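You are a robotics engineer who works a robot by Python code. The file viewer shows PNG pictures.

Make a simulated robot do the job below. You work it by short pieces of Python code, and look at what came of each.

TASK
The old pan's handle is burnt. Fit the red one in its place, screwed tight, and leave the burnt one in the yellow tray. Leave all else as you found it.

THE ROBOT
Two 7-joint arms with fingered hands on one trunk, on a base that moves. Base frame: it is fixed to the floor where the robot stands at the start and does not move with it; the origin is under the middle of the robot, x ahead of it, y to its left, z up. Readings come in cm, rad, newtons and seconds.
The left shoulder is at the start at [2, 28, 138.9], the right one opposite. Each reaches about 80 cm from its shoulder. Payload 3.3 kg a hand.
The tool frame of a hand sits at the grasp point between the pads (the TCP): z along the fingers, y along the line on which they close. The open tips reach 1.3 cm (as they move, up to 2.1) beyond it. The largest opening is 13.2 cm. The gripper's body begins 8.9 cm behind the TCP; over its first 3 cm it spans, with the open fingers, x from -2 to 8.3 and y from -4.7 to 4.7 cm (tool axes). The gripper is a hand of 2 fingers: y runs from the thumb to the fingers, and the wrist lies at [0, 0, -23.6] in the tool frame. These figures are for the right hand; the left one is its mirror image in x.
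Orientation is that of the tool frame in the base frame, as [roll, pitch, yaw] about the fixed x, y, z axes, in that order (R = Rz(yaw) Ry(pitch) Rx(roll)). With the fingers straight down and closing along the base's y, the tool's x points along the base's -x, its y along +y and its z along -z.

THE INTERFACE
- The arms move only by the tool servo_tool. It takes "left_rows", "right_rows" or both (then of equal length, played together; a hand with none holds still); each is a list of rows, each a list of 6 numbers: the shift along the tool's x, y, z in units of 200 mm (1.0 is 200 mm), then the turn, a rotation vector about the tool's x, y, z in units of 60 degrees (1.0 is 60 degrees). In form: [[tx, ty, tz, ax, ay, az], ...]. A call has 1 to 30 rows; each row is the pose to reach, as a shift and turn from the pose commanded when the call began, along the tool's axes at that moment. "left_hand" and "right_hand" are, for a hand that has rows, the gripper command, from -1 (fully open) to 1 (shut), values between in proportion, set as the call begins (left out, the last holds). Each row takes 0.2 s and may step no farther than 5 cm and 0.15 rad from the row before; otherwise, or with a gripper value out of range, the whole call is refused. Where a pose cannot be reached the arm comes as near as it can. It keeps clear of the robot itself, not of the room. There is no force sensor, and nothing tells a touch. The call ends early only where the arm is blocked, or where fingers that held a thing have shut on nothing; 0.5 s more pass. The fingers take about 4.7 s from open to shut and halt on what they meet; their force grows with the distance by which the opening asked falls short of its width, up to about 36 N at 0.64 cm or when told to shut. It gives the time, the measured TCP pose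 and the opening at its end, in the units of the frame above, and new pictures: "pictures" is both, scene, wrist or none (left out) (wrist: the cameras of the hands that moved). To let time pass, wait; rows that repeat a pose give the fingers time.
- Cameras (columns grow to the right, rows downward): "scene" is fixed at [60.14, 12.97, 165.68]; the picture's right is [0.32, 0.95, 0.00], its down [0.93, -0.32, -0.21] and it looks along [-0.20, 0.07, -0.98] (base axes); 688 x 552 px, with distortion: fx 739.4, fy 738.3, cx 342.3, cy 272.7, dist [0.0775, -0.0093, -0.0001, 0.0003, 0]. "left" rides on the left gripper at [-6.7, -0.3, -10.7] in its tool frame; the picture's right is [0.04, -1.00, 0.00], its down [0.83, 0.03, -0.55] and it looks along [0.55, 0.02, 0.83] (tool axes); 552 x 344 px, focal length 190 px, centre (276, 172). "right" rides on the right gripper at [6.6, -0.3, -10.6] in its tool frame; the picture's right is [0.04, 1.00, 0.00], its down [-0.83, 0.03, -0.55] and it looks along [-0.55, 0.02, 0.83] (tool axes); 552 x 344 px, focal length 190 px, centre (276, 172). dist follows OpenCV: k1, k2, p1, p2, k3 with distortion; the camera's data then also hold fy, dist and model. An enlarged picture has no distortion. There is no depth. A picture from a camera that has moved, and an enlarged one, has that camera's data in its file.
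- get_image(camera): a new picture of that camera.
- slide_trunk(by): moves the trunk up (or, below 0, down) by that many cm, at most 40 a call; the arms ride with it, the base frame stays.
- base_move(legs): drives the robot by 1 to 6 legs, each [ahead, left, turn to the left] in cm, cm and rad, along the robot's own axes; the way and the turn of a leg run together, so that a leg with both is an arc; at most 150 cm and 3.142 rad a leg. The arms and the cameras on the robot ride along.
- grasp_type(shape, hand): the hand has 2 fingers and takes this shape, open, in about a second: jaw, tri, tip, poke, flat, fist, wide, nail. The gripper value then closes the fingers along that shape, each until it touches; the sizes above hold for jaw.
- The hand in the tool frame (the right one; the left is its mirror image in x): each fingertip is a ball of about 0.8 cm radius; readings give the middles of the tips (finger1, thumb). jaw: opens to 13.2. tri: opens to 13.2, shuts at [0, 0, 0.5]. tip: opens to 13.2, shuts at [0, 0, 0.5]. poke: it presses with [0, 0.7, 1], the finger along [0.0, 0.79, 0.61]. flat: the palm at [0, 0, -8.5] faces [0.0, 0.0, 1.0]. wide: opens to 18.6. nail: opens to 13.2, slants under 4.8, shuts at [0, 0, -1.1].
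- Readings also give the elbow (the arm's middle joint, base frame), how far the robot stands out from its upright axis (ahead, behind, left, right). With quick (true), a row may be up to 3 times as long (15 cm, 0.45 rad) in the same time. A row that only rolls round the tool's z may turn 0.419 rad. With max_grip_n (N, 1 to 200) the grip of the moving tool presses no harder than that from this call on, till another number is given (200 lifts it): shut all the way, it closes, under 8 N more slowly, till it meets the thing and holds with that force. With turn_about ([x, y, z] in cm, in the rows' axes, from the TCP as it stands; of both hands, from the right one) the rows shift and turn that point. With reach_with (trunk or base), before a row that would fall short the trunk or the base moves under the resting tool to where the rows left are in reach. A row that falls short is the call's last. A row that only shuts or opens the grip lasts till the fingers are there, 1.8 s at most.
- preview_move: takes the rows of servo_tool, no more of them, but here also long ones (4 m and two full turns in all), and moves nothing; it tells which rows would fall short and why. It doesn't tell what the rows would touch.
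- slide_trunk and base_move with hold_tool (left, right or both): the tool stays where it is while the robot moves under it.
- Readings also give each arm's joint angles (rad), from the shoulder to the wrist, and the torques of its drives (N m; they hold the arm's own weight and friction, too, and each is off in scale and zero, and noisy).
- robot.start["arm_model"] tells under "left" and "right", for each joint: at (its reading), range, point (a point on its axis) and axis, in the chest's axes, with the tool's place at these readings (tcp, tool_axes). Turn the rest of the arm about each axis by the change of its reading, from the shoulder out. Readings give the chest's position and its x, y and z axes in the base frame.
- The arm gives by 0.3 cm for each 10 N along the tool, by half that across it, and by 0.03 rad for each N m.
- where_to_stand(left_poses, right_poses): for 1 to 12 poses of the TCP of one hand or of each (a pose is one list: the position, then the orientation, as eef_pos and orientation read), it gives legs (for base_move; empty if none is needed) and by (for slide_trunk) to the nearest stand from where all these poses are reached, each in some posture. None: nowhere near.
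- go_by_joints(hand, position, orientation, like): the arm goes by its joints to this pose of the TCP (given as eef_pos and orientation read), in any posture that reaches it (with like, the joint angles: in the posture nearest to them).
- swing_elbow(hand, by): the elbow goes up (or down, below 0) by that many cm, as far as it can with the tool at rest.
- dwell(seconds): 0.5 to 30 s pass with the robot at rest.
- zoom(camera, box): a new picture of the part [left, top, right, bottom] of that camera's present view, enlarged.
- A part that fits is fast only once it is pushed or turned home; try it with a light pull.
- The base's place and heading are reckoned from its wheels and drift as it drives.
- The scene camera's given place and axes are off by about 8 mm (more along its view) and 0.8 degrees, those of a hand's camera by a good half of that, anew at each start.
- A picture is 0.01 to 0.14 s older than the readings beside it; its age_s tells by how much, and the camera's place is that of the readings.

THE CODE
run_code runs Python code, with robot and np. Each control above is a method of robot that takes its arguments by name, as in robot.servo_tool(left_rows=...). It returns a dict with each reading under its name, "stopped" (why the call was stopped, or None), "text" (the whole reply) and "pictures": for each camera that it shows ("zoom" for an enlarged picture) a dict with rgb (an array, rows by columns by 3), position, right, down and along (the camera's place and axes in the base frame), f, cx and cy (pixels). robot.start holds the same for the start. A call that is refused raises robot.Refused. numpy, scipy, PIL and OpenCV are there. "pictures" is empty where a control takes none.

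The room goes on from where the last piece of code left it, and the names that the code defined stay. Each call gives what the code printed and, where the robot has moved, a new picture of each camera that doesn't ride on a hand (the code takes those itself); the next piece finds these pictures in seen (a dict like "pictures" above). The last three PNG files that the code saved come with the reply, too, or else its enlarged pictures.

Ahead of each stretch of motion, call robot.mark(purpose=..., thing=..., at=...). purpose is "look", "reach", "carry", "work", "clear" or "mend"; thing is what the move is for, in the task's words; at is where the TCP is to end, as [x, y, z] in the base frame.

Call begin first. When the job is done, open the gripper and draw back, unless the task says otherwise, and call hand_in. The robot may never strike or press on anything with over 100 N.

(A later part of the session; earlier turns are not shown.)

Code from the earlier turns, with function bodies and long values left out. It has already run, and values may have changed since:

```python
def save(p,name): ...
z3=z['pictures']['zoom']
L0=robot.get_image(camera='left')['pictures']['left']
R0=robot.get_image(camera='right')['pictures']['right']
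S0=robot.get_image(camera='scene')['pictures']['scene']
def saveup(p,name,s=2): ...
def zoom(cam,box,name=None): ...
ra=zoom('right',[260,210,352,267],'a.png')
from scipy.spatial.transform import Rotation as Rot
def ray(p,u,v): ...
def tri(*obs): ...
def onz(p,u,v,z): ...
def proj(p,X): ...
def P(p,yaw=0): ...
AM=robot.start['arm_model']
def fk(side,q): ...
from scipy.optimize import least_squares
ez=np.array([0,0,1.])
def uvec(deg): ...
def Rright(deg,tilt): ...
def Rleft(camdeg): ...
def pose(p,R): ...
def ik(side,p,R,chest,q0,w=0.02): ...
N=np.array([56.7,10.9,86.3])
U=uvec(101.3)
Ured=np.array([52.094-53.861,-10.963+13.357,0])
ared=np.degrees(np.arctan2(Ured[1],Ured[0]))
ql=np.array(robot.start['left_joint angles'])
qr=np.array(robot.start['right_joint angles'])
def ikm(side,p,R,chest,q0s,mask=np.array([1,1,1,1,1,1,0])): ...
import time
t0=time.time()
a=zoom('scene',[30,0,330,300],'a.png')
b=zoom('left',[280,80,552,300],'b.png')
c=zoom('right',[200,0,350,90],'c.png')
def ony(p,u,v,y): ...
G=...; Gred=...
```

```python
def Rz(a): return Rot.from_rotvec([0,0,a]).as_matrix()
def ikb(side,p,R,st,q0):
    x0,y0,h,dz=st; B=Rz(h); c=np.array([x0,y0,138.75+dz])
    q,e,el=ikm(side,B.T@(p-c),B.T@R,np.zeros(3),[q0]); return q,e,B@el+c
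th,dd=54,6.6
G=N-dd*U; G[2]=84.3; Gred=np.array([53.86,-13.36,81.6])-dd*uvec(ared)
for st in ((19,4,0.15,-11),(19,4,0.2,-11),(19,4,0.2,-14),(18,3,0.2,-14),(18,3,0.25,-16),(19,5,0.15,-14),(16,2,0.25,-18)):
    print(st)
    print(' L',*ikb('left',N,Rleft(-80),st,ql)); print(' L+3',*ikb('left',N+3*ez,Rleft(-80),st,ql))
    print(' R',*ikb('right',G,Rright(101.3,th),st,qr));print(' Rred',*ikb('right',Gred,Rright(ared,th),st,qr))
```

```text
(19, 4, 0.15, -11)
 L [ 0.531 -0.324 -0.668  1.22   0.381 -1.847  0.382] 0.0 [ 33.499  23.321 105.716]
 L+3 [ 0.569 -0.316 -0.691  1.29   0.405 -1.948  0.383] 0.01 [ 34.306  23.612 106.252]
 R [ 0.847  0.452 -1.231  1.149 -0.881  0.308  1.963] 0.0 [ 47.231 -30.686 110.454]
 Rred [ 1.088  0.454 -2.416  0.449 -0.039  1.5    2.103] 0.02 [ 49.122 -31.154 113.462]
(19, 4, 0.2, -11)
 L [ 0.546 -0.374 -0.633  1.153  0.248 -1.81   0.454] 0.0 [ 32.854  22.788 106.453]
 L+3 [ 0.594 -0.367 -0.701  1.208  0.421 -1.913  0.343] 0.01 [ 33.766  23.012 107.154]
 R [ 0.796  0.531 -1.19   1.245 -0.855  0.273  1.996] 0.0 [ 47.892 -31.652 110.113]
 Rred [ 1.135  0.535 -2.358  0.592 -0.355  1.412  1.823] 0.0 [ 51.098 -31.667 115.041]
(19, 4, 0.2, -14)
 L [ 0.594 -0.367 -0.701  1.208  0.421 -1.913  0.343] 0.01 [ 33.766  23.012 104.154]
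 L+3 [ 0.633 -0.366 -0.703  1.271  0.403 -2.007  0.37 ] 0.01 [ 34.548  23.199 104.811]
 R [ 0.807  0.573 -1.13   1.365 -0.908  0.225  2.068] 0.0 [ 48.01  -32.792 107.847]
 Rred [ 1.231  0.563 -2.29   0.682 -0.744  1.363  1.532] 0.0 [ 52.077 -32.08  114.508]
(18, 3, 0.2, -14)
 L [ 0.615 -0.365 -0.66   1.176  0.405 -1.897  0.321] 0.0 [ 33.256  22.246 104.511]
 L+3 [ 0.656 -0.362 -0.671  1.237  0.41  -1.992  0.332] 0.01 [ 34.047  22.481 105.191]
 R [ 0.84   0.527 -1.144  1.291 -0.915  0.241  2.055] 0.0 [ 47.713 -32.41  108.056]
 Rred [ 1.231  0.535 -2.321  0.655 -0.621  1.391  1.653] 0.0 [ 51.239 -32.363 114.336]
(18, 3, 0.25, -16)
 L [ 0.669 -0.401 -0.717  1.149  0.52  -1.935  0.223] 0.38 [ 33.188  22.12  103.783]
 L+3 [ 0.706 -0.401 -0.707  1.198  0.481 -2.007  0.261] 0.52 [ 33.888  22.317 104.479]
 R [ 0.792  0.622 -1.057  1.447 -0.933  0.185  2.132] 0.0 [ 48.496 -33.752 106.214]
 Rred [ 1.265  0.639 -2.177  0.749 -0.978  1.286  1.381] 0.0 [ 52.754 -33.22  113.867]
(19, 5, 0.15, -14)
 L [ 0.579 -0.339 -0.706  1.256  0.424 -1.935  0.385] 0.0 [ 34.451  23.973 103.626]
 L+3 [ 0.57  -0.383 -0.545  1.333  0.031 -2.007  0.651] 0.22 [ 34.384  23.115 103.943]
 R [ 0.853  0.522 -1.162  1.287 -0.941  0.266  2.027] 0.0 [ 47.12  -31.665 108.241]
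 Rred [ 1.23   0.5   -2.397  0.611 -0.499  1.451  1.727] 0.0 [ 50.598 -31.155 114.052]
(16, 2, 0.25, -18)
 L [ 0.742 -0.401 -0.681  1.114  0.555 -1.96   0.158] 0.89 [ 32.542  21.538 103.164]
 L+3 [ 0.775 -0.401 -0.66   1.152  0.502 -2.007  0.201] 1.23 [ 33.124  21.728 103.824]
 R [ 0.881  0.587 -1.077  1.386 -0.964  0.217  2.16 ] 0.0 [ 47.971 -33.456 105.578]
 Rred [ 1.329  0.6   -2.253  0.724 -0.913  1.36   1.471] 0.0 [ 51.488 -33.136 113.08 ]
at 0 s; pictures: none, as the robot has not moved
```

```python
ref_scene=zoom('scene',[270,355,385,447]); ref_red=zoom('scene',[45,405,160,497]); ref_pan=zoom('scene',[320,235,560,440])
ST=dict(robot.start); CMD={}
def meas(side,r=None):
    r=r or ST
    return np.array(r[side+'_eef_pos'],float),Rot.from_euler('xyz',r[side+'_orientation']).as_matrix()
def sync():
    for s in ('left','right'): CMD[s]=meas(s)
sync()
def upd(r,show=True):
    ST.update({k:v for k,v in r.items() if k!='pictures'})
    if show:
        print('t',r.get('time'),'stopped',r['stopped'])
        for s in ('left','right'):
            print(' ',s,ST[s+'_eef_pos'],ST[s+'_orientation'],'gap',ST[s+'_finger_gap'],ST[s+'_fingertips'],'\n     q',ST[s+'_joint angles'],'tq',ST[s+'_joint torques'])
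def row(side,p,R):
    p0,R0_=CMD[side]
    return [float(v) for v in np.r_[R0_.T@(p-p0)/20,Rot.from_matrix(R0_.T@R).as_rotvec()/(np.pi/3)]]
def ease(n):
    t=np.arange(1,n+1)/n; return 0.35*t+0.65*(0.5-0.5*np.cos(np.pi*t))
def line(side,p,R,n,via=None):
    p0,R0_=CMD[side]; rv=Rot.from_matrix(R0_.T@R).as_rotvec(); out=[]
    for s in ease(n):
        c=[p0]+[np.array(v,float) for v in (via or [])]+[np.array(p,float)]
        while len(c)>1: c=[(1-s)*c[i]+s*c[i+1] for i in range(len(c)-1)]
        out.append((c[0],R0_@Rot.from_rotvec(rv*s).as_matrix()))
    return out
def play(left=None,right=None,preview=False,show=True,**kw):
    a={}
    if left: a['left_rows']=[row('left',*x) for x in left]
    if right: a['right_rows']=[row('right',*x) for x in right]
    if preview:
        print(robot.preview_move(**a)['text']); return
    r=robot.servo_tool(**a,**kw)
    if left: CMD['left']=left[-1]
    if right: CMD['right']=right[-1]
    upd(r,show)
    if r['stopped']: print(r['text'])
    return r
def g(w): return float(1-2*w/13.2)
stand=np.array([19,3.5,0.16]); cur=np.array(ST['robot x, y, heading'])
def rel(p,R):
    B=Rz(cur[2]-stand[2]); return B@(p-np.r_[stand[:2],0])+np.r_[cur[:2],11],B@R
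pl,Rl=rel(N+3.3*ez,Rleft(-20)); pr,Rr=rel(G-4*U+4.5*ez,Rright(101.3,th))
print(pl,pr)
Lp=line('left',pl,Rl,18,via=[[44,25,100]]); Rp=line('right',pr,Rr,18)
play(Lp,Rp,preview=True)
```

```text
[ 38.803   0.927 100.6  ] [39.145 -9.667 99.8  ]
left hand would fall short: row 2, 3, 4, 5, 6, 7, 8, 9, 10, 11, 12, 13, 14, 15, 16, 17, 18 (row 2: joint 6 at its end (1 is at the shoulder); short by 0.6 cm and 0.017 rad; the last pose is in reach with the trunk moved by -5.0 cm; with reach_with the robot looks for a place from which the rows are in reach)
left fingertips at the last pose, as now bent (base frame): [[42.3, 7.2, 100.3], [35.0, -5.7, 100.3]]
right fingertips at the last pose, as now bent (base frame): [[46.4, -9.3, 99.7], [31.6, -9.7, 99.7]]
at 0 s; pictures: scene, 032_zoom.png, 033_zoom.png, 034_zoom.png
```

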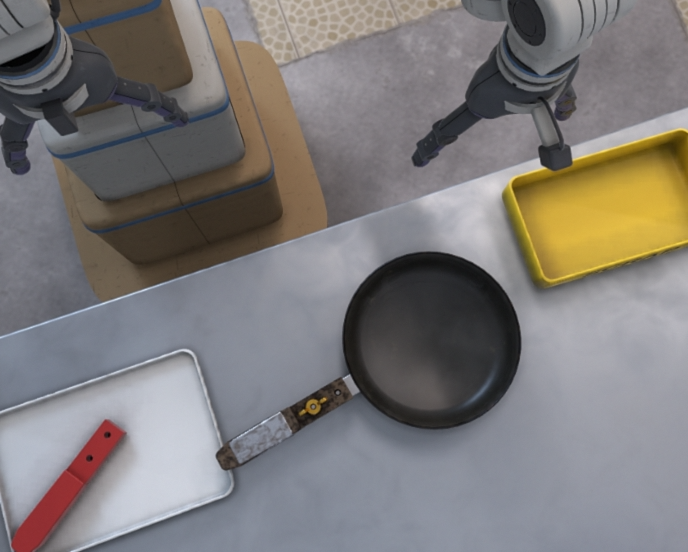

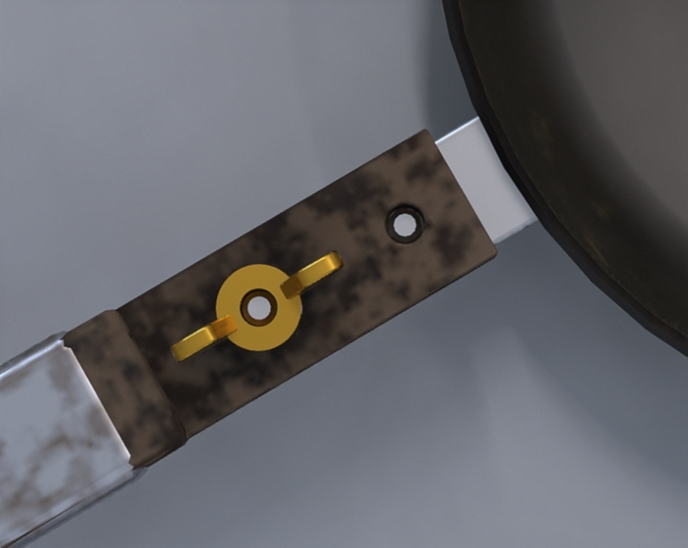

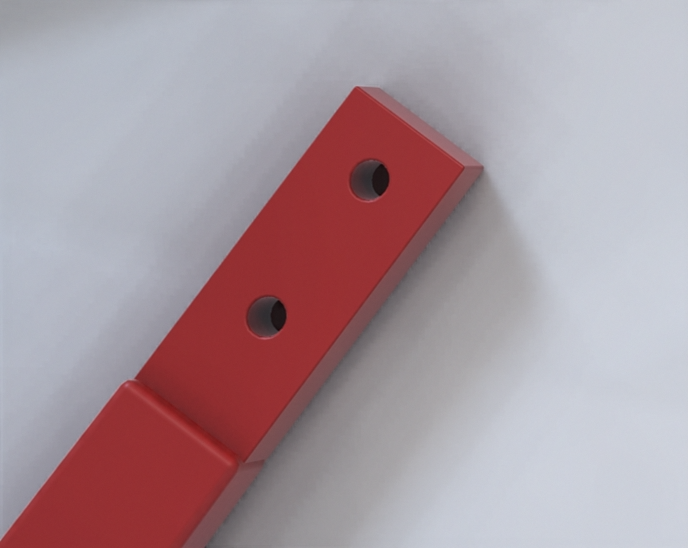

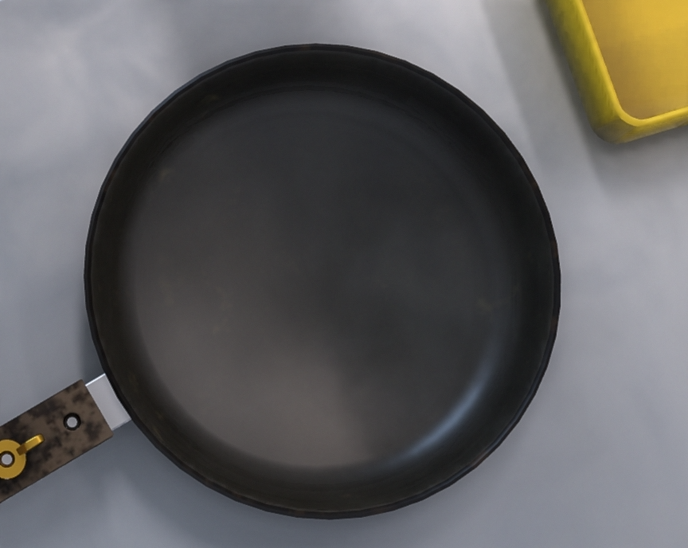

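```python
for via in ([[46,32,96.5],[49,14,100]],[[44,30,96],[47,12,98]]):
    Lp=line('left',pl,Rl,18,via=via)
    play(Lp,Rp,preview=True)
```

```text
left hand would fall short: row 12, 14, 15, 16, 17, 18 (row 12: the arm would meet the robot's body; short by 1.0 cm and 0.017 rad; the last pose is in reach with the trunk moved by -5.0 cm; with reach_with the robot looks for a place from which the rows are in reach)
left fingertips at the last pose, as now bent (base frame): [[42.3, 7.2, 100.3], [35.0, -5.7, 100.3]]
right fingertips at the last pose, as now bent (base frame): [[46.4, -9.3, 99.7], [31.6, -9.7, 99.7]]
left hand would fall short: row 12, 14, 15, 16, 17, 18 (row 12: the arm would meet the robot's body; short by 2.9 cm and 0.035 rad; the last pose is in reach with the trunk moved by -5.0 cm; with reach_with the robot looks for a place from which the rows are in reach)
left fingertips at the last pose, as now bent (base frame): [[42.3, 7.2, 100.3], [35.0, -5.7, 100.3]]
right fingertips at the last pose, as now bent (base frame): [[46.4, -9.3, 99.7], [31.6, -9.7, 99.7]]
at 0 s; pictures: scene
```

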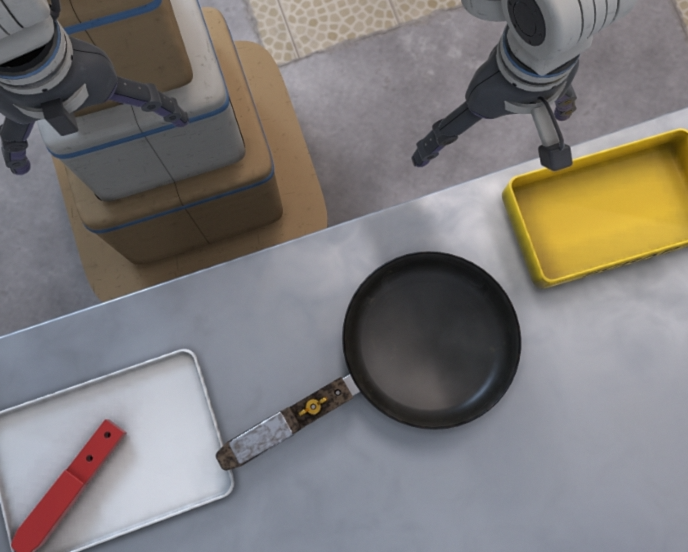

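```python
def pv(side,path):
    t=robot.preview_move(**{side+'_rows':[row(side,*x) for x in path]})['text']
    return 'OK' if 'fall short' not in t.split('\n')[0] else t.split('\n')[0]
for x,y in ((39,5),(39,9),(42,2),(42,5),(42,9),(45,5),(45,9)):
  for z in (95,99):
    print(x,y,z,pv('left',line('left',np.array([x,y,z]),Rl,14,via=[[46,32,95],[49,16,z-1]]))[27:260])
rng=np.random.default_rng(0); rg=np.array(AM['left']['range'])
for dz in (-11,-20,-28):
  sols=[]
  for i in range(14):
    q,e,el=ikb('left',N,Rleft(100),(19,3.5,0.05,dz),rng.uniform(rg[:,0],rg[:,1])*np.array([.6,.3,1,.7,1,1,.5]))
    if e<0.1: print(dz,q,el)
```

```text
39 5 95  row 10, 11, 12, 13, 14 (row 10: the arm would meet the robot's body; short by 1.1 cm and 0.017 rad; the last pose is in reach with the trunk moved by 5.0 cm; with reach_with the robot looks for a place from which the rows are in rea
39 5 99  row 10, 13, 14 (row 10: the arm would meet the robot's body; short by 1.0 cm and 0.017 rad; the last pose is in reach with the trunk moved by -5.0 cm; with reach_with the robot looks for a place from which the rows are in reach)
39 9 95  row 11, 12, 13, 14 (row 11: the arm would meet the robot's body; short by 1.9 cm and 0.035 rad; another posture of the arm reaches the last pose; with reach_with the robot looks for a place from which the rows are in reach)
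39 9 99  row 11, 14 (row 11: the arm would meet the robot's body; short by 2.3 cm and 0.035 rad; the last pose is in reach with the trunk moved by -5.0 cm; with reach_with the robot looks for a place from which the rows are in reach)
42 2 95  row 10, 13, 14 (row 10: the arm would meet the robot's body; short by 1.9 cm and 0.017 rad; the last pose is in reach with the trunk moved by -10.0 cm; with reach_with the robot looks for a place from which the rows are in reach)
42 2 99  row 10, 11, 12, 13, 14 (row 10: the arm would meet the robot's body; short by 2.0 cm and 0.017 rad; the last pose is in reach with the trunk moved by -10.0 cm; with reach_with the robot looks for a place from which the rows are in r
42 5 95  row 10 (row 10: the arm would meet the robot's body; short by 0.6 cm and 0.0 rad; another posture of the arm reaches the last pose; with reach_with the robot looks for a place from which the rows are in reach)
42 5 99  row 10, 11, 12, 13, 14 (row 10: the arm would meet the robot's body; short by 0.7 cm and 0.017 rad; the last pose is in reach with the trunk moved by -5.0 cm; with reach_with the robot looks for a place from which the rows are in re
42 9 95  row 11, 12, 13, 14 (row 11: the arm would meet the robot's body; short by 1.2 cm and 0.017 rad; the last pose is in reach with the trunk moved by -5.0 cm; with reach_with the robot looks for a place from which the rows are in reach)
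42 9 99  row 11 (row 11: the arm would meet the robot's body; short by 1.2 cm and 0.017 rad; another posture of the arm reaches the last pose; with reach_with the robot looks for a place from which the rows are in reach)
45 5 95  row 11 (row 11: the arm would meet the robot's body; short by 2.9 cm and 0.035 rad; the last pose is in reach with the trunk moved by -15.0 cm; with reach_with the robot looks for a place from which the rows are in reach)
45 5 99  row 11, 12, 13, 14 (row 11: the arm would meet the robot's body; short by 3.0 cm and 0.035 rad; the last pose is in reach with the trunk moved by -10.0 cm; with reach_with the robot looks for a place from which the rows are in reach
45 9 95  row 11 (row 11: the arm would meet the robot's body; short by 0.4 cm and 0.0 rad; another posture of the arm reaches the last pose; with reach_with the robot looks for a place from which the rows are in reach)
45 9 99  row 11, 12, 13, 14 (row 11: the arm would meet the robot's body; short by 0.7 cm and 0.017 rad; the last pose is in reach with the trunk moved by 5.0 cm; with reach_with the robot looks for a place from which the rows are in reach)
-11 [ 1.522 -0.112 -2.039  1.227 -1.116  0.109 -0.071] [ 47.975  27.059 125.31 ]
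-11 [ 1.522 -0.112 -2.039  1.227 -1.116  0.109 -0.071] [ 47.975  27.06  125.31 ]
-11 [ 1.522 -0.112 -2.039  1.227 -1.116  0.109 -0.071] [ 47.975  27.06  125.31 ]
-11 [ 1.522 -0.112 -2.039  1.227 -1.116  0.109 -0.071] [ 47.975  27.06  125.31 ]
-11 [ 1.522 -0.112 -2.039  1.227 -1.116  0.109 -0.071] [ 47.975  27.06  125.31 ]
-11 [ 1.522 -0.112 -2.039  1.227 -1.116  0.109 -0.071] [ 47.975  27.059 125.31 ]
-11 [ 1.522 -0.112 -2.039  1.227 -1.116  0.109 -0.071] [ 47.975  27.06  125.31 ]
-20 [ 1.808 -0.086 -2.056  1.433 -1.097  0.304  0.087] [ 47.653  27.801 124.454]
-20 [ 1.808 -0.086 -2.056  1.433 -1.097  0.304  0.087] [ 47.653  27.801 124.455]
-28 [ 2.039 -0.074 -2.051  1.497 -1.086  0.506  0.136] [ 45.648  28.008 122.834]
-28 [ 2.039 -0.074 -2.051  1.497 -1.086  0.506  0.136] [ 45.648  28.008 122.834]
-28 [ 2.039 -0.074 -2.051  1.497 -1.086  0.506  0.136] [ 45.648  28.008 122.834]
-28 [ 2.039 -0.074 -2.051  1.497 -1.086  0.506  0.136] [ 45.648  28.008 122.834]
-28 [ 2.039 -0.074 -2.051  1.497 -1.086  0.506  0.136] [ 45.648  28.008 122.834]
-28 [ 2.039 -0.074 -2.051  1.497 -1.086  0.506  0.136] [ 45.648  28.008 122.834]
-28 [ 2.039 -0.074 -2.051  1.497 -1.086  0.506  0.136] [ 45.648  28.008 122.834]
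at 0 s; pictures: scene
```

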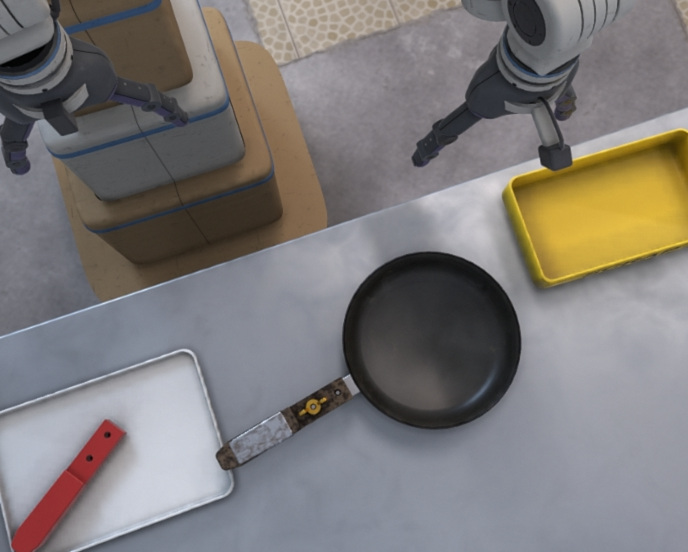

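```python
th,dd=52,6.0
G=N-dd*U; G[2]=84.3; Gred=np.array([53.86,-13.36,81.6])-dd*uvec(ared)
qlu=np.array([1.8,-0.08,-2.05,1.4,-1.1,0.3,0.])
for st in ((19,4,0.0,-24),(19,4,0.05,-24),(18,3,0.0,-26)):
    print(st)
    print(' L',*ikb('left',N,Rleft(100),st,qlu)); print(' Lpark',*ikb('left',np.array([57,32,96]),Rleft(100),st,qlu))
    print(' R',*ikb('right',G,Rright(101.3,th),st,qr));print(' Rred',*ikb('right',Gred,Rright(ared,th),st,qr))
    for y0 in (24,30): print(' tray',*ikb('right',np.array([46.3,48.8,81.7]),Rright(90,th),(st[0],y0,st[2],st[3]),qr))
print(robot.where_to_stand(left_poses=[pose(N,Rleft(a)) for a in (-26,100,228)],right_poses=[pose(G,Rright(101.3,th)),pose(Gred,Rright(ared,th))])['text'])
pr=np.array([40,-11,99.]); Rr=Rright(101.3,th)
Rp=line('right',pr,Rr,16); play(None,Rp,preview=True)
pl=np.array([38,9,99.]); print(ikb('left',pl,Rleft(154),(0.5,0.2,0,0),qlu))
```

```text
(19, 4, 0.0, -24)
 L [ 1.944 -0.033 -2.069  1.547 -1.066  0.387  0.189] 0.0 [ 48.035  28.362 124.287]
 Lpark [ 2.309  0.548 -2.258  1.842 -1.161  0.527 -0.21 ] 0.0 [ 40.931  45.102 131.147]
 R [ 1.173  0.361 -1.297  1.339 -1.018  0.312  2.284] 0.0 [ 46.885 -31.938 104.678]
 Rred [ 1.53   0.345 -2.416  0.768 -0.827  1.453  1.619] 0.01 [ 48.49  -32.284 111.633]
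 tray [ 1.044 -0.208 -1.538  1.327 -0.62  -0.289  2.687] 0.0 [ 44.752   4.601 100.944]
 tray [ 0.917 -0.006 -1.368  1.572 -0.762 -0.389  2.606] 0.0 [44.044  4.758 97.636]
(19, 4, 0.05, -24)
 L [ 1.921 -0.093 -2.046  1.46  -1.098  0.404  0.119] 0.0 [ 46.812  28.02  123.615]
 Lpark [ 2.279  0.473 -2.246  1.767 -1.146  0.551 -0.248] 0.0 [ 40.122  44.202 131.146]
 R [ 1.132  0.439 -1.249  1.43  -1.017  0.267  2.318] 0.0 [ 47.73  -32.762 104.007]
 Rred [ 1.526  0.424 -2.328  0.811 -1.03   1.376  1.457] 0.0 [ 49.712 -32.818 111.705]
 tray [ 1.041 -0.157 -1.534  1.386 -0.608 -0.331  2.716] 0.0 [ 46.099   4.473 100.689]
 tray [ 0.839  0.028 -1.271  1.617 -0.814 -0.463  2.572] 0.0 [44.173  4.916 96.016]
(18, 3, 0.0, -26)
 L [ 2.003 -0.014 -2.094  1.537 -1.054  0.452  0.159] 0.0 [ 46.512  27.959 123.87 ]
 Lpark [ 2.35   0.532 -2.287  1.764 -1.187  0.594 -0.291] 0.0 [ 39.415  43.734 130.056]
 R [ 1.238  0.326 -1.318  1.302 -1.018  0.347  2.322] 0.0 [ 46.713 -31.924 104.268]
 Rred [ 1.576  0.329 -2.424  0.779 -0.785  1.477  1.695] 0.01 [ 47.722 -32.866 110.896]
 tray [ 1.124 -0.21  -1.546  1.337 -0.635 -0.252  2.765] 0.0 [ 44.766   4.646 100.923]
 tray [ 0.976 -0.012 -1.347  1.577 -0.805 -0.365  2.667] 0.0 [44.036  4.903 97.111]
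legs: [[22.5, 0.0, 0.0]]
by: -30.0
every row is in reach
right fingertips at the last pose, as now bent (base frame): [[47.0, -9.4, 98.9], [32.5, -12.3, 98.9]]
(array([ 1.623, -0.003, -2.1  ,  1.436, -1.05 ,  0.123,  1.003]), np.float64(0.0), array([ 31.194,  25.512, 139.084]))
at 0 s; pictures: scene
```

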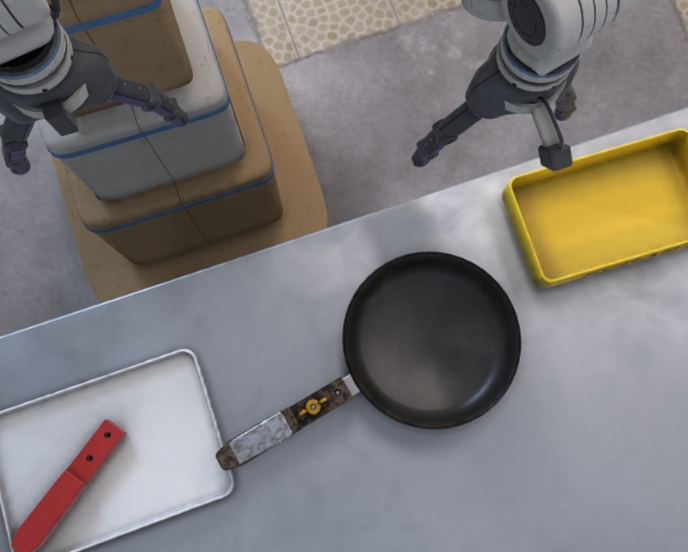

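```python
robot.mark(purpose='reach',thing='burnt handle',at=[40,-11,99])
r=play(None,Rp,right_hand=g(5.5))
robot.mark(purpose='reach',thing='wing nut of the burnt handle',at=[38,8,99])
pl=np.array([38,8,99.]); o=pose(pl,Rleft(152))
r=robot.go_by_joints(hand='left',position=o[:3],orientation=o[3:],like=[1.62,-0.03,-2.1,1.42,-1.05,0.12,1.0]); upd(r); print(r['text'])
R1=robot.get_image(camera='right')['pictures']['right'];L1=robot.get_image(camera='left')['pictures']['left']
saveup(L1,'l.png'); saveup(R1,'r.png')
```

```text
t 4.2 stopped None
  left [37.5, 36.4, 96.9] [3.141, 0.002, 3.142] gap 13.18 [[-0.04, 7.4, 0.47], [-0.04, -7.57, 0.45]] 
     q [0.272, 0.063, 0.227, 1.737, 0.002, -2.012, 1.335] tq [8.05, 2.17, -0.33, 4.46, -0.03, -0.01, -0.04]
  right [39.78, -11.19, 99.28] [3.138, -0.904, 1.772] gap 5.49 [[0.11, 3.57, 0.48], [0.0, -3.7, 0.6]] 
     q [1.094, 0.557, -1.468, 1.157, -0.946, 0.55, 1.944] tq [13.42, 0.76, 3.57, 2.48, 0.25, 0.78, -0.13]
t 8.5 stopped None
  left [38.09, 7.95, 99.01] [-3.141, 0.005, -0.486] gap 13.18 [[-0.04, 7.4, 0.47], [-0.04, -7.57, 0.45]] 
     q [1.604, -0.017, -2.054, 1.421, -1.096, 0.101, 0.967] tq [12.95, 0.7, 4.46, -1.06, -0.11, -0.01, -0.01]
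  right [39.88, -11.39, 99.24] [3.138, -0.904, 1.772] gap 5.49 [[0.11, 3.57, 0.48], [0.0, -3.7, 0.6]] 
     q [1.093, 0.56, -1.466, 1.161, -0.946, 0.55, 1.944] tq [14.13, 0.95, 3.81, 2.66, 0.36, 0.86, -0.04]
time: 8.5
left_eef_pos: [38.09, 7.95, 99.01]
left_orientation: [-3.141, 0.005, -0.486]
left_finger_gap: 13.18
left_shape: jaw
left_fingertips: [[-0.04, 7.4, 0.47], [-0.04, -7.57, 0.45]]
left_joint angles: [1.604, -0.017, -2.054, 1.421, -1.096, 0.101, 0.967]
left_joint torques: [12.95, 0.7, 4.46, -1.06, -0.11, -0.01, -0.01]
left_elbow: [31.19, 25.22, 138.62]
right_eef_pos: [39.88, -11.39, 99.24]
right_orientation: [3.138, -0.904, 1.772]
right_finger_gap: 5.49
right_shape: jaw
right_fingertips: [[0.11, 3.57, 0.48], [0.0, -3.7, 0.6]]
right_joint angles: [1.093, 0.56, -1.466, 1.161, -0.946, 0.55, 1.944]
right_joint torques: [14.13, 0.95, 3.81, 2.66, 0.36, 0.86, -0.04]
right_elbow: [25.49, -41.17, 127.13]
trunk travel left (down, up): [-67.0, 9.1]
robot x, y, heading: [0.4, -0.18, -0.005]
stands out: [48.6, 28.0, 34.0, 47.9]
chest position: [0.7, -0.13, 138.9]
chest axes: [[1.0, 0.0, -0.0055], [0.0, 1.0, 0.0011], [0.0055, -0.0011, 1.0]]
at 8 s; pictures: scene, l.png, r.png
```

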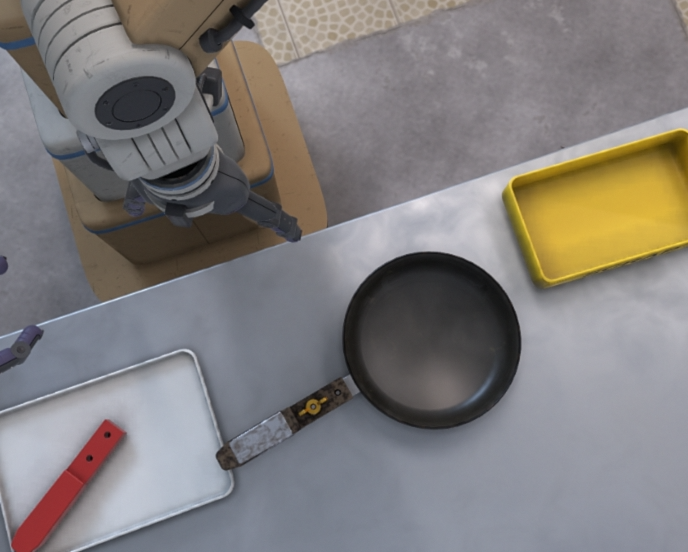

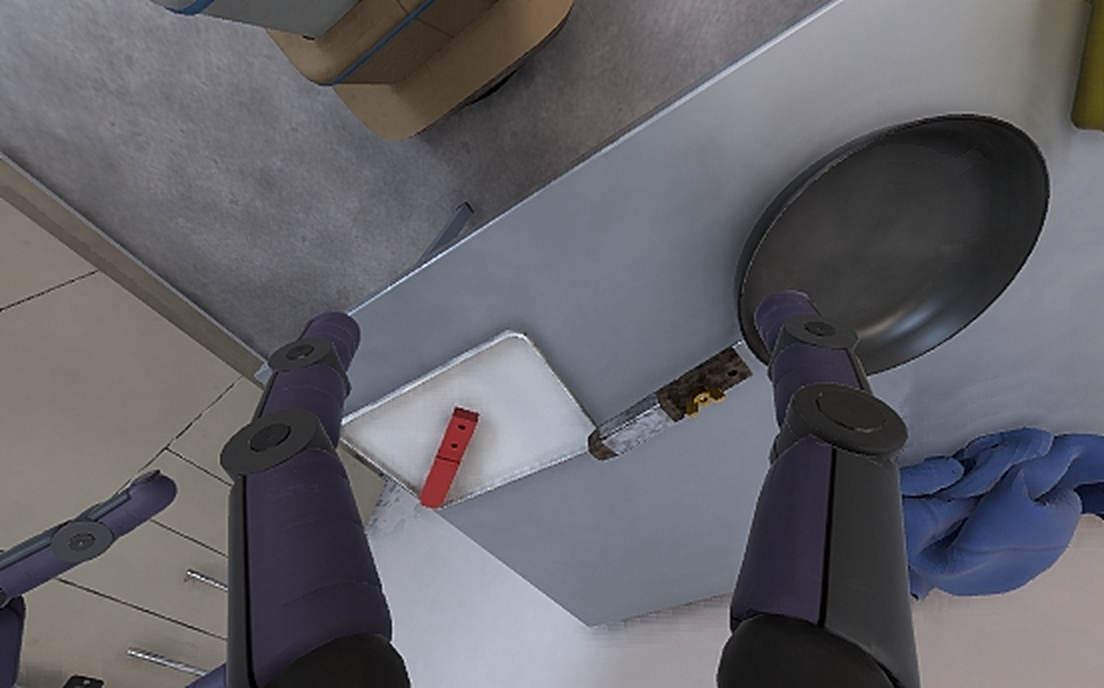

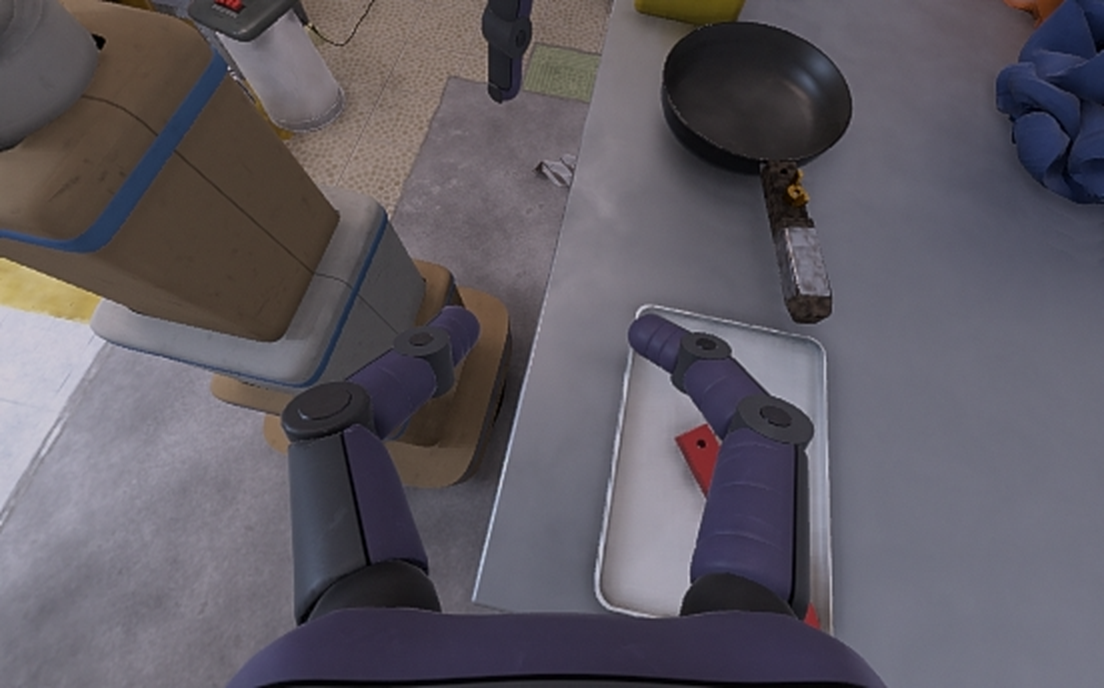

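```python
la=zoom('left',[290,170,382,227],'a.png'); lb=zoom('left',[170,195,270,257],'b.png'); ra1=zoom('right',[350,70,442,127],'c.png')
print('leg',onz(L1,465/2,207/2,0), tri((L1,465/2,207/2),(R0,463/2,188/2)))
print('c3 stripe',ony(R1,166/2,143/2,0),'c2 stripe',ony(R1,355/2,288/2,0))
def tool_pt(side,p,u,v,x=0):
    p0,R_=meas(side); o,d=ray(p,u,v); o=R_.T@(o-p0); d=R_.T@d
    return o+d*(x-o[0])/d[0]
for (u,v,x) in ((325,402,1.25),(772,417,1.25),(424,339,1.0),(706,344,1.0),(460,327,0),(648,333,0)): print(tool_pt('right',R1,u/2,v/2,x))
```

```text
leg [ 42.854 -23.179   0.   ] (array([ 42.313, -20.276,  11.35 ]), [0.83, 0.83])
c3 stripe [ 9.184  0.    88.465] c2 stripe [13.365  0.    67.47 ]
[ 1.25  -4.494 -5.131]
[ 1.25   4.215 -5.181]
[ 1.    -3.386 -2.43 ]
[ 1.     3.985 -2.213]
[ 0.    -3.018 -0.14 ]
[ 0.     3.065 -0.11 ]
at 8 s; pictures: a.png, b.png, c.png
```

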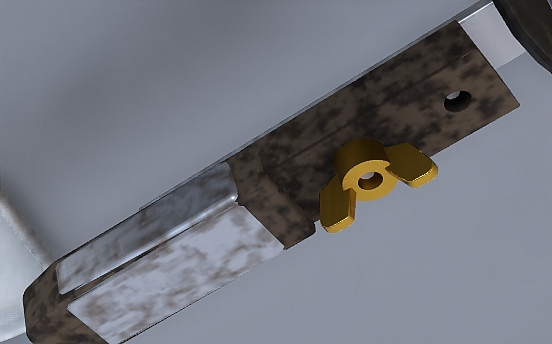

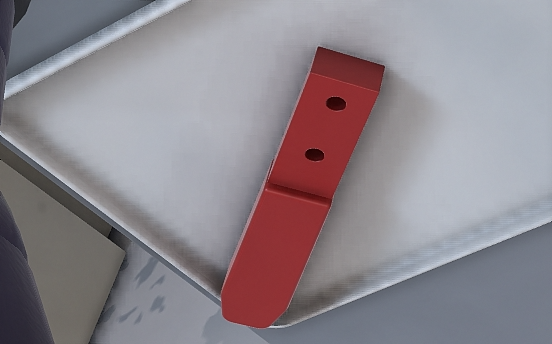

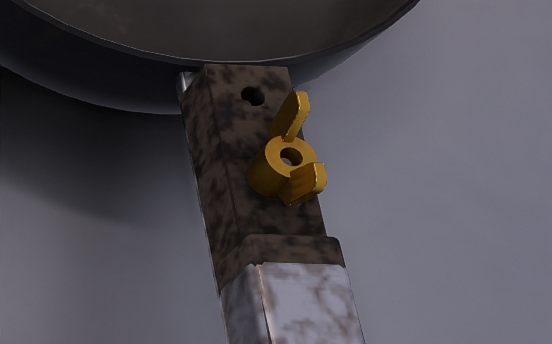

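```python
print('nut',tri((z3,263,319),(ra,350,186),(la,370.5,180.5),(ra1,291,157)), tri((la,370.5,180.5),(ra1,291,157)))
print('pin',tri((z3,431,223),(ra,425.5,157),(la,457.5,101),(ra1,253,96)))
robot.mark(purpose='reach',thing='wing nut of the burnt handle',at=[56,14.5,99])
r=robot.base_move(legs=[[18.3,5.3,0.03]]); upd(r); print(r['robot x, y, heading'])
R2=robot.get_image(camera='right')['pictures']['right'];L2=robot.get_image(camera='left')['pictures']['left']
saveup(L2,'l.png'); saveup(R2,'r.png')
```

```text
nut (array([56.791, 10.993, 85.491]), [0.16, 0.21, 0.46, 0.53]) (array([57.073, 11.221, 85.049]), [0.45, 0.45])
pin (array([56.199, 13.931, 84.553]), [0.15, 0.25, 0.47, 0.52])
t 10.7 stopped None
  left [55.74, 14.28, 98.94] [3.141, 0.002, -0.461] gap 13.18 [[-0.04, 7.4, 0.47], [-0.04, -7.57, 0.45]] 
     q [1.606, -0.016, -2.053, 1.428, -1.098, 0.099, 0.972] tq [12.16, 0.04, 4.17, -1.26, 0.03, 0.05, -0.06]
  right [58.06, -4.93, 99.27] [3.135, -0.906, 1.802] gap 5.49 [[0.11, 3.57, 0.48], [0.0, -3.7, 0.6]] 
     q [1.091, 0.564, -1.463, 1.168, -0.946, 0.546, 1.946] tq [14.53, 0.36, 3.63, 2.44, 0.2, 0.84, -0.18]
[18.27, 5.53, 0.026]
at 11 s; pictures: scene, l.png, r.png
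```

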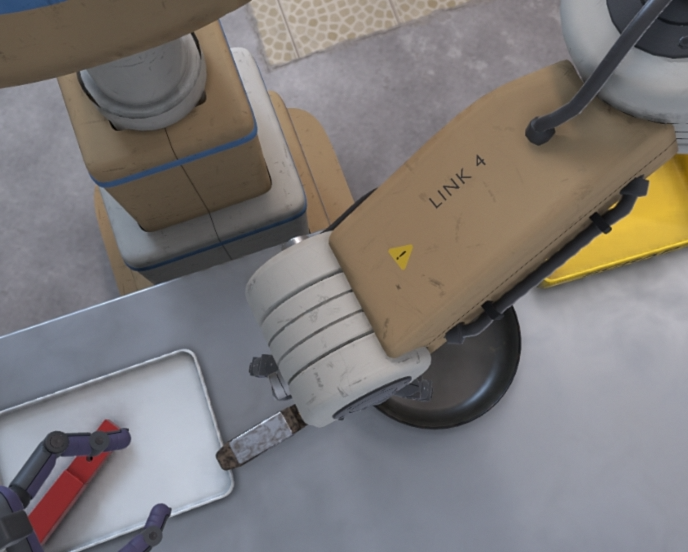

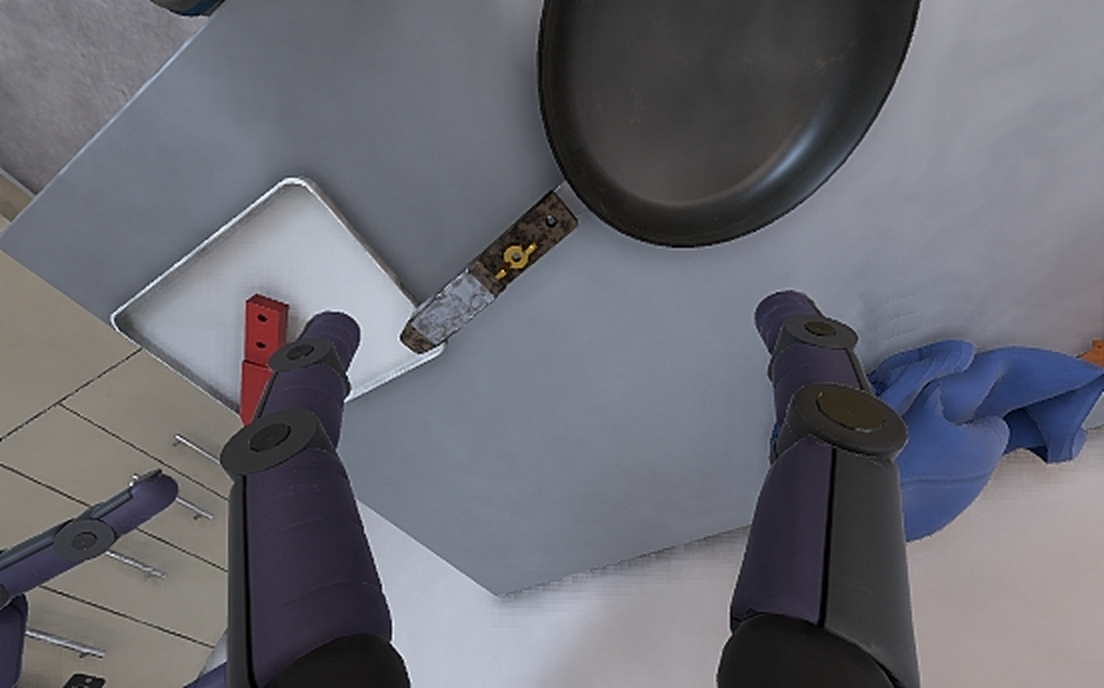

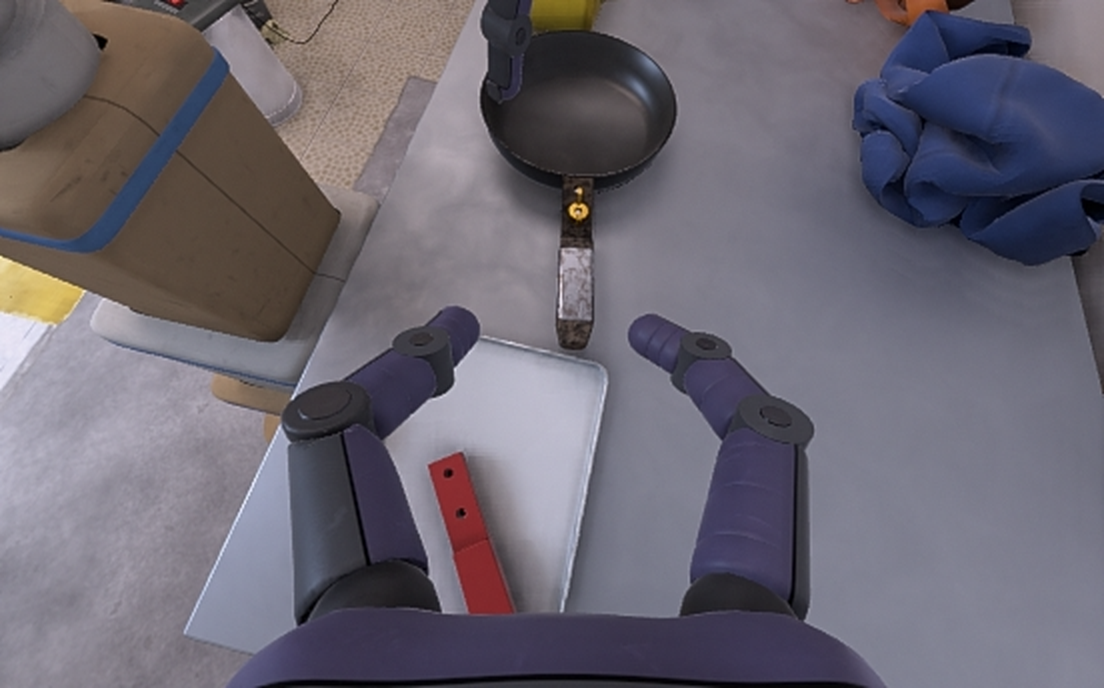

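```python
VIEWS=[]
def look(side,X,name=None,half=46,keep=True):
    p=robot.get_image(camera=side)['pictures'][side]; c=proj(p,X)
    h=half*344/552
    u=np.clip(c[0],half,552-half); v=np.clip(c[1],h,344-h)
    z=zoom(side,[round(u-half),round(v-h),round(u+half),round(v+h)])
    z=dict(z); z['tcp']=meas(side); z['side']=side; z['tips']=ST[side+'_fingertips']
    if name: saveup(z,name)
    VIEWS.append(z); return z
vl2=look('left',[56.5,12,85]); vr2=look('right',[56.5,11,85])
r=robot.slide_trunk(by=-23,hold_tool='both'); upd(r); print(r['chest position'],r['left_elbow'],r['right_elbow'])
sync()
vl3=look('left',[56.5,12,85],'a.png'); vr3=look('right',[56.5,11,85],'b.png')
```

```text
t 14.8 stopped None
  left [55.84, 14.37, 99.13] [3.141, 0.004, -0.461] gap 13.18 [[-0.04, 7.4, 0.47], [-0.04, -7.57, 0.45]] 
     q [2.129, 0.056, -1.768, 1.55, -1.419, 0.525, 0.995] tq [11.74, 3.15, 4.55, -2.37, -0.12, 0.1, -0.02]
  right [58.18, -4.92, 99.32] [3.137, -0.904, 1.8] gap 5.49 [[0.11, 3.57, 0.48], [0.0, -3.7, 0.6]] 
     q [1.47, 0.731, -1.171, 1.623, -1.239, 0.581, 2.428] tq [13.03, -0.39, 4.36, 1.47, 0.73, 0.57, -0.11]
[19.29, 5.22, 116.06] [45.59, 32.95, 130.38] [45.52, -39.38, 114.08]
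at 15 s; pictures: scene, a.png, b.png
```

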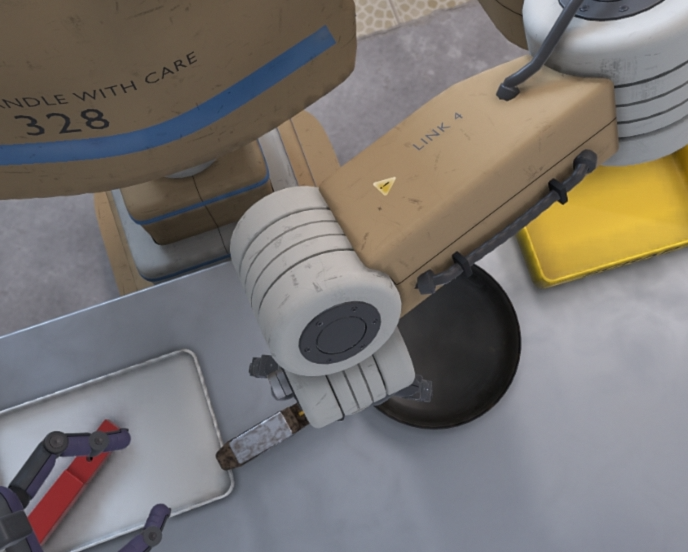

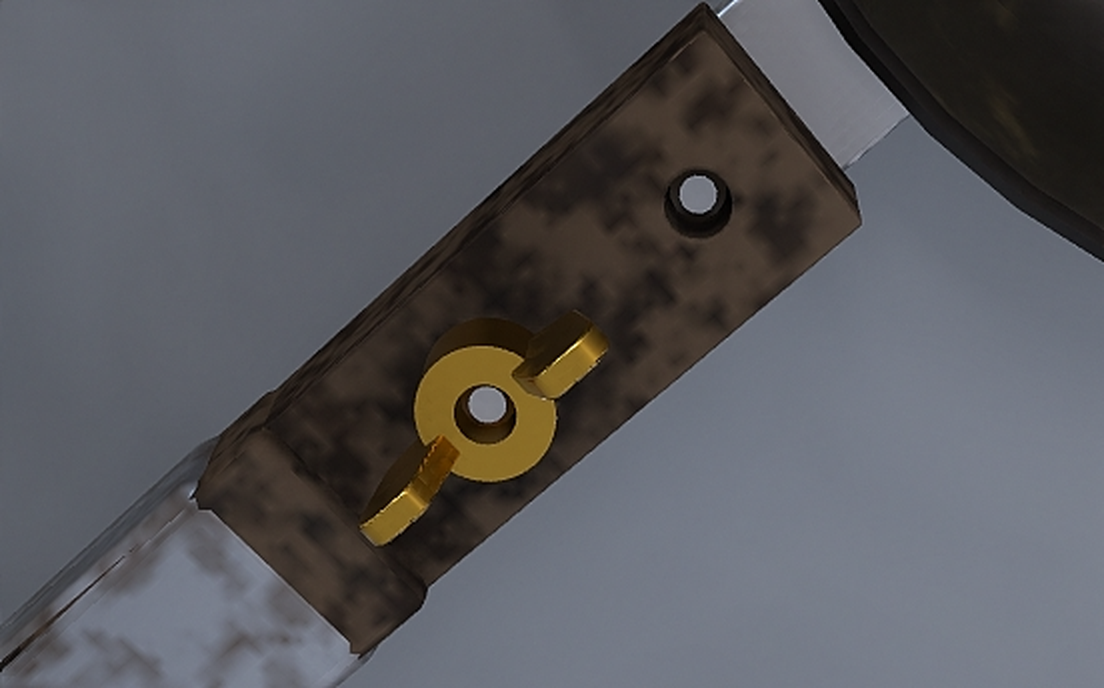

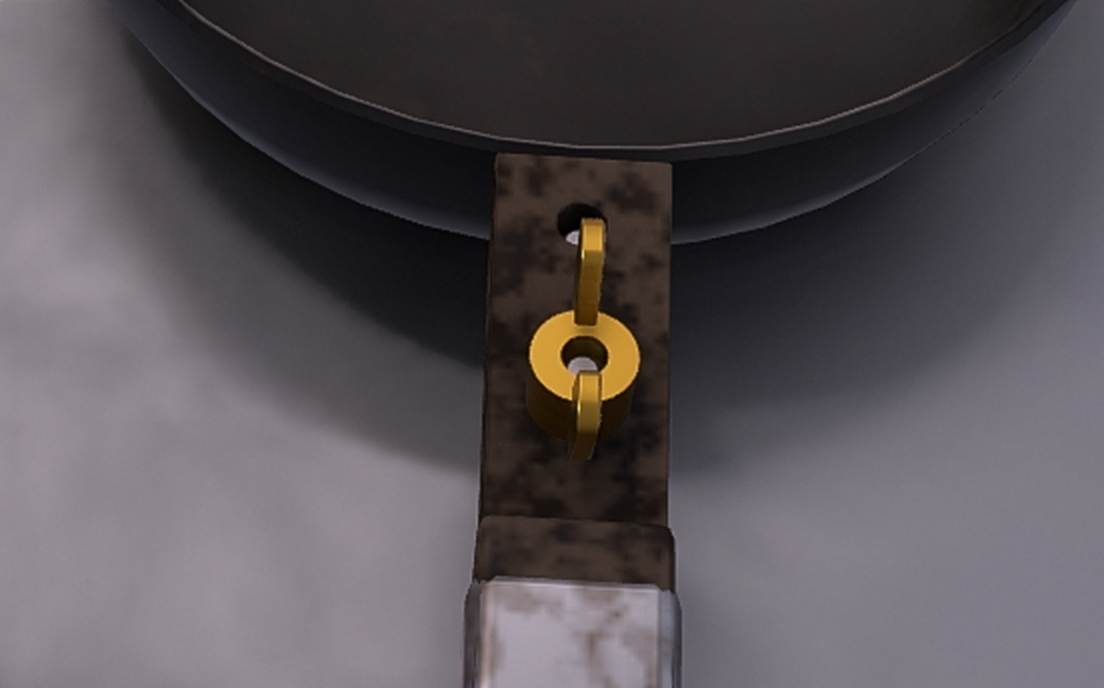

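```python
def h2(u,v): return ((u+0.5)/2-0.5,(v+0.5)/2-0.5)
nut,e=tri((vl3,*h2(485,413)),(vr3,*h2(584,355))); print(nut,e)
print(tri((vl3,*h2(698,203)),(vr3,*h2(581,223))), onz(vl3,*h2(485,413),85.6),onz(vr3,*h2(584,355),85.6))
N=np.r_[nut[:2],86.3]; G=N-dd*U; G[2]=84.3
def roll_path(p1,a0,a1,n,p0=None,via=None):
    p0=CMD['left'][0] if p0 is None else p0
    return [(p0+(np.array(p1)-p0)*s,Rleft(a0+(a1-a0)*s)) for s in ease(n)]
def camang(R): return np.degrees(np.arctan2(-R[1,0],-R[0,0]))
a0=camang(CMD['left'][1]); print(a0)
Lp=roll_path(N+5*ez,a0,64,16); Rp=line('right',G-2.5*U+4*ez,Rright(101.3,th),16)
play(Lp,Rp,preview=True)
robot.mark(purpose='reach',thing='wing nut and burnt handle',at=[float(v) for v in N+5*ez])
r=play(Lp,Rp,left_hand=g(4.6))
vl4=look('left',[56.5,12,85],'a.png'); vr4=look('right',[56.5,11,85],'b.png'); saveup(robot.get_image(camera='right')['pictures']['right'],'r.png')
```

```text
[56.867 10.916 84.989] [0.06, 0.06]
(array([56.234, 14.002, 83.864]), [0.05, 0.05]) [56.643 11.064 85.6  ] [56.966 10.468 85.6  ]
153.58664564446906
every row is in reach
left fingertips at the last pose, as now bent (base frame): [[50.3, 14.2, 90.7], [63.7, 7.7, 90.7]]
right fingertips at the last pose, as now bent (base frame): [[62.0, 3.7, 87.9], [55.0, 2.3, 87.9]]
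t 19.0 stopped None
  left [56.95, 11.02, 91.24] [3.14, 0.0, -2.018] gap 4.56 [[0.03, 3.04, 0.53], [0.01, -3.18, 0.56]] 
     q [2.15, -0.129, -2.145, 1.529, -0.942, 0.56, -0.363] tq [11.25, 3.8, 3.3, -3.22, 0.06, 0.06, -0.04]
  right [58.54, 2.61, 88.26] [-3.137, -0.91, 1.762] gap 5.49 [[0.11, 3.57, 0.48], [0.0, -3.7, 0.6]] 
     q [1.244, 0.534, -1.257, 1.504, -1.045, 0.353, 2.353] tq [14.22, -0.34, 4.65, 1.99, 0.71, 0.59, -0.07]
at 19 s; pictures: scene, a.png, b.png, r.png
```

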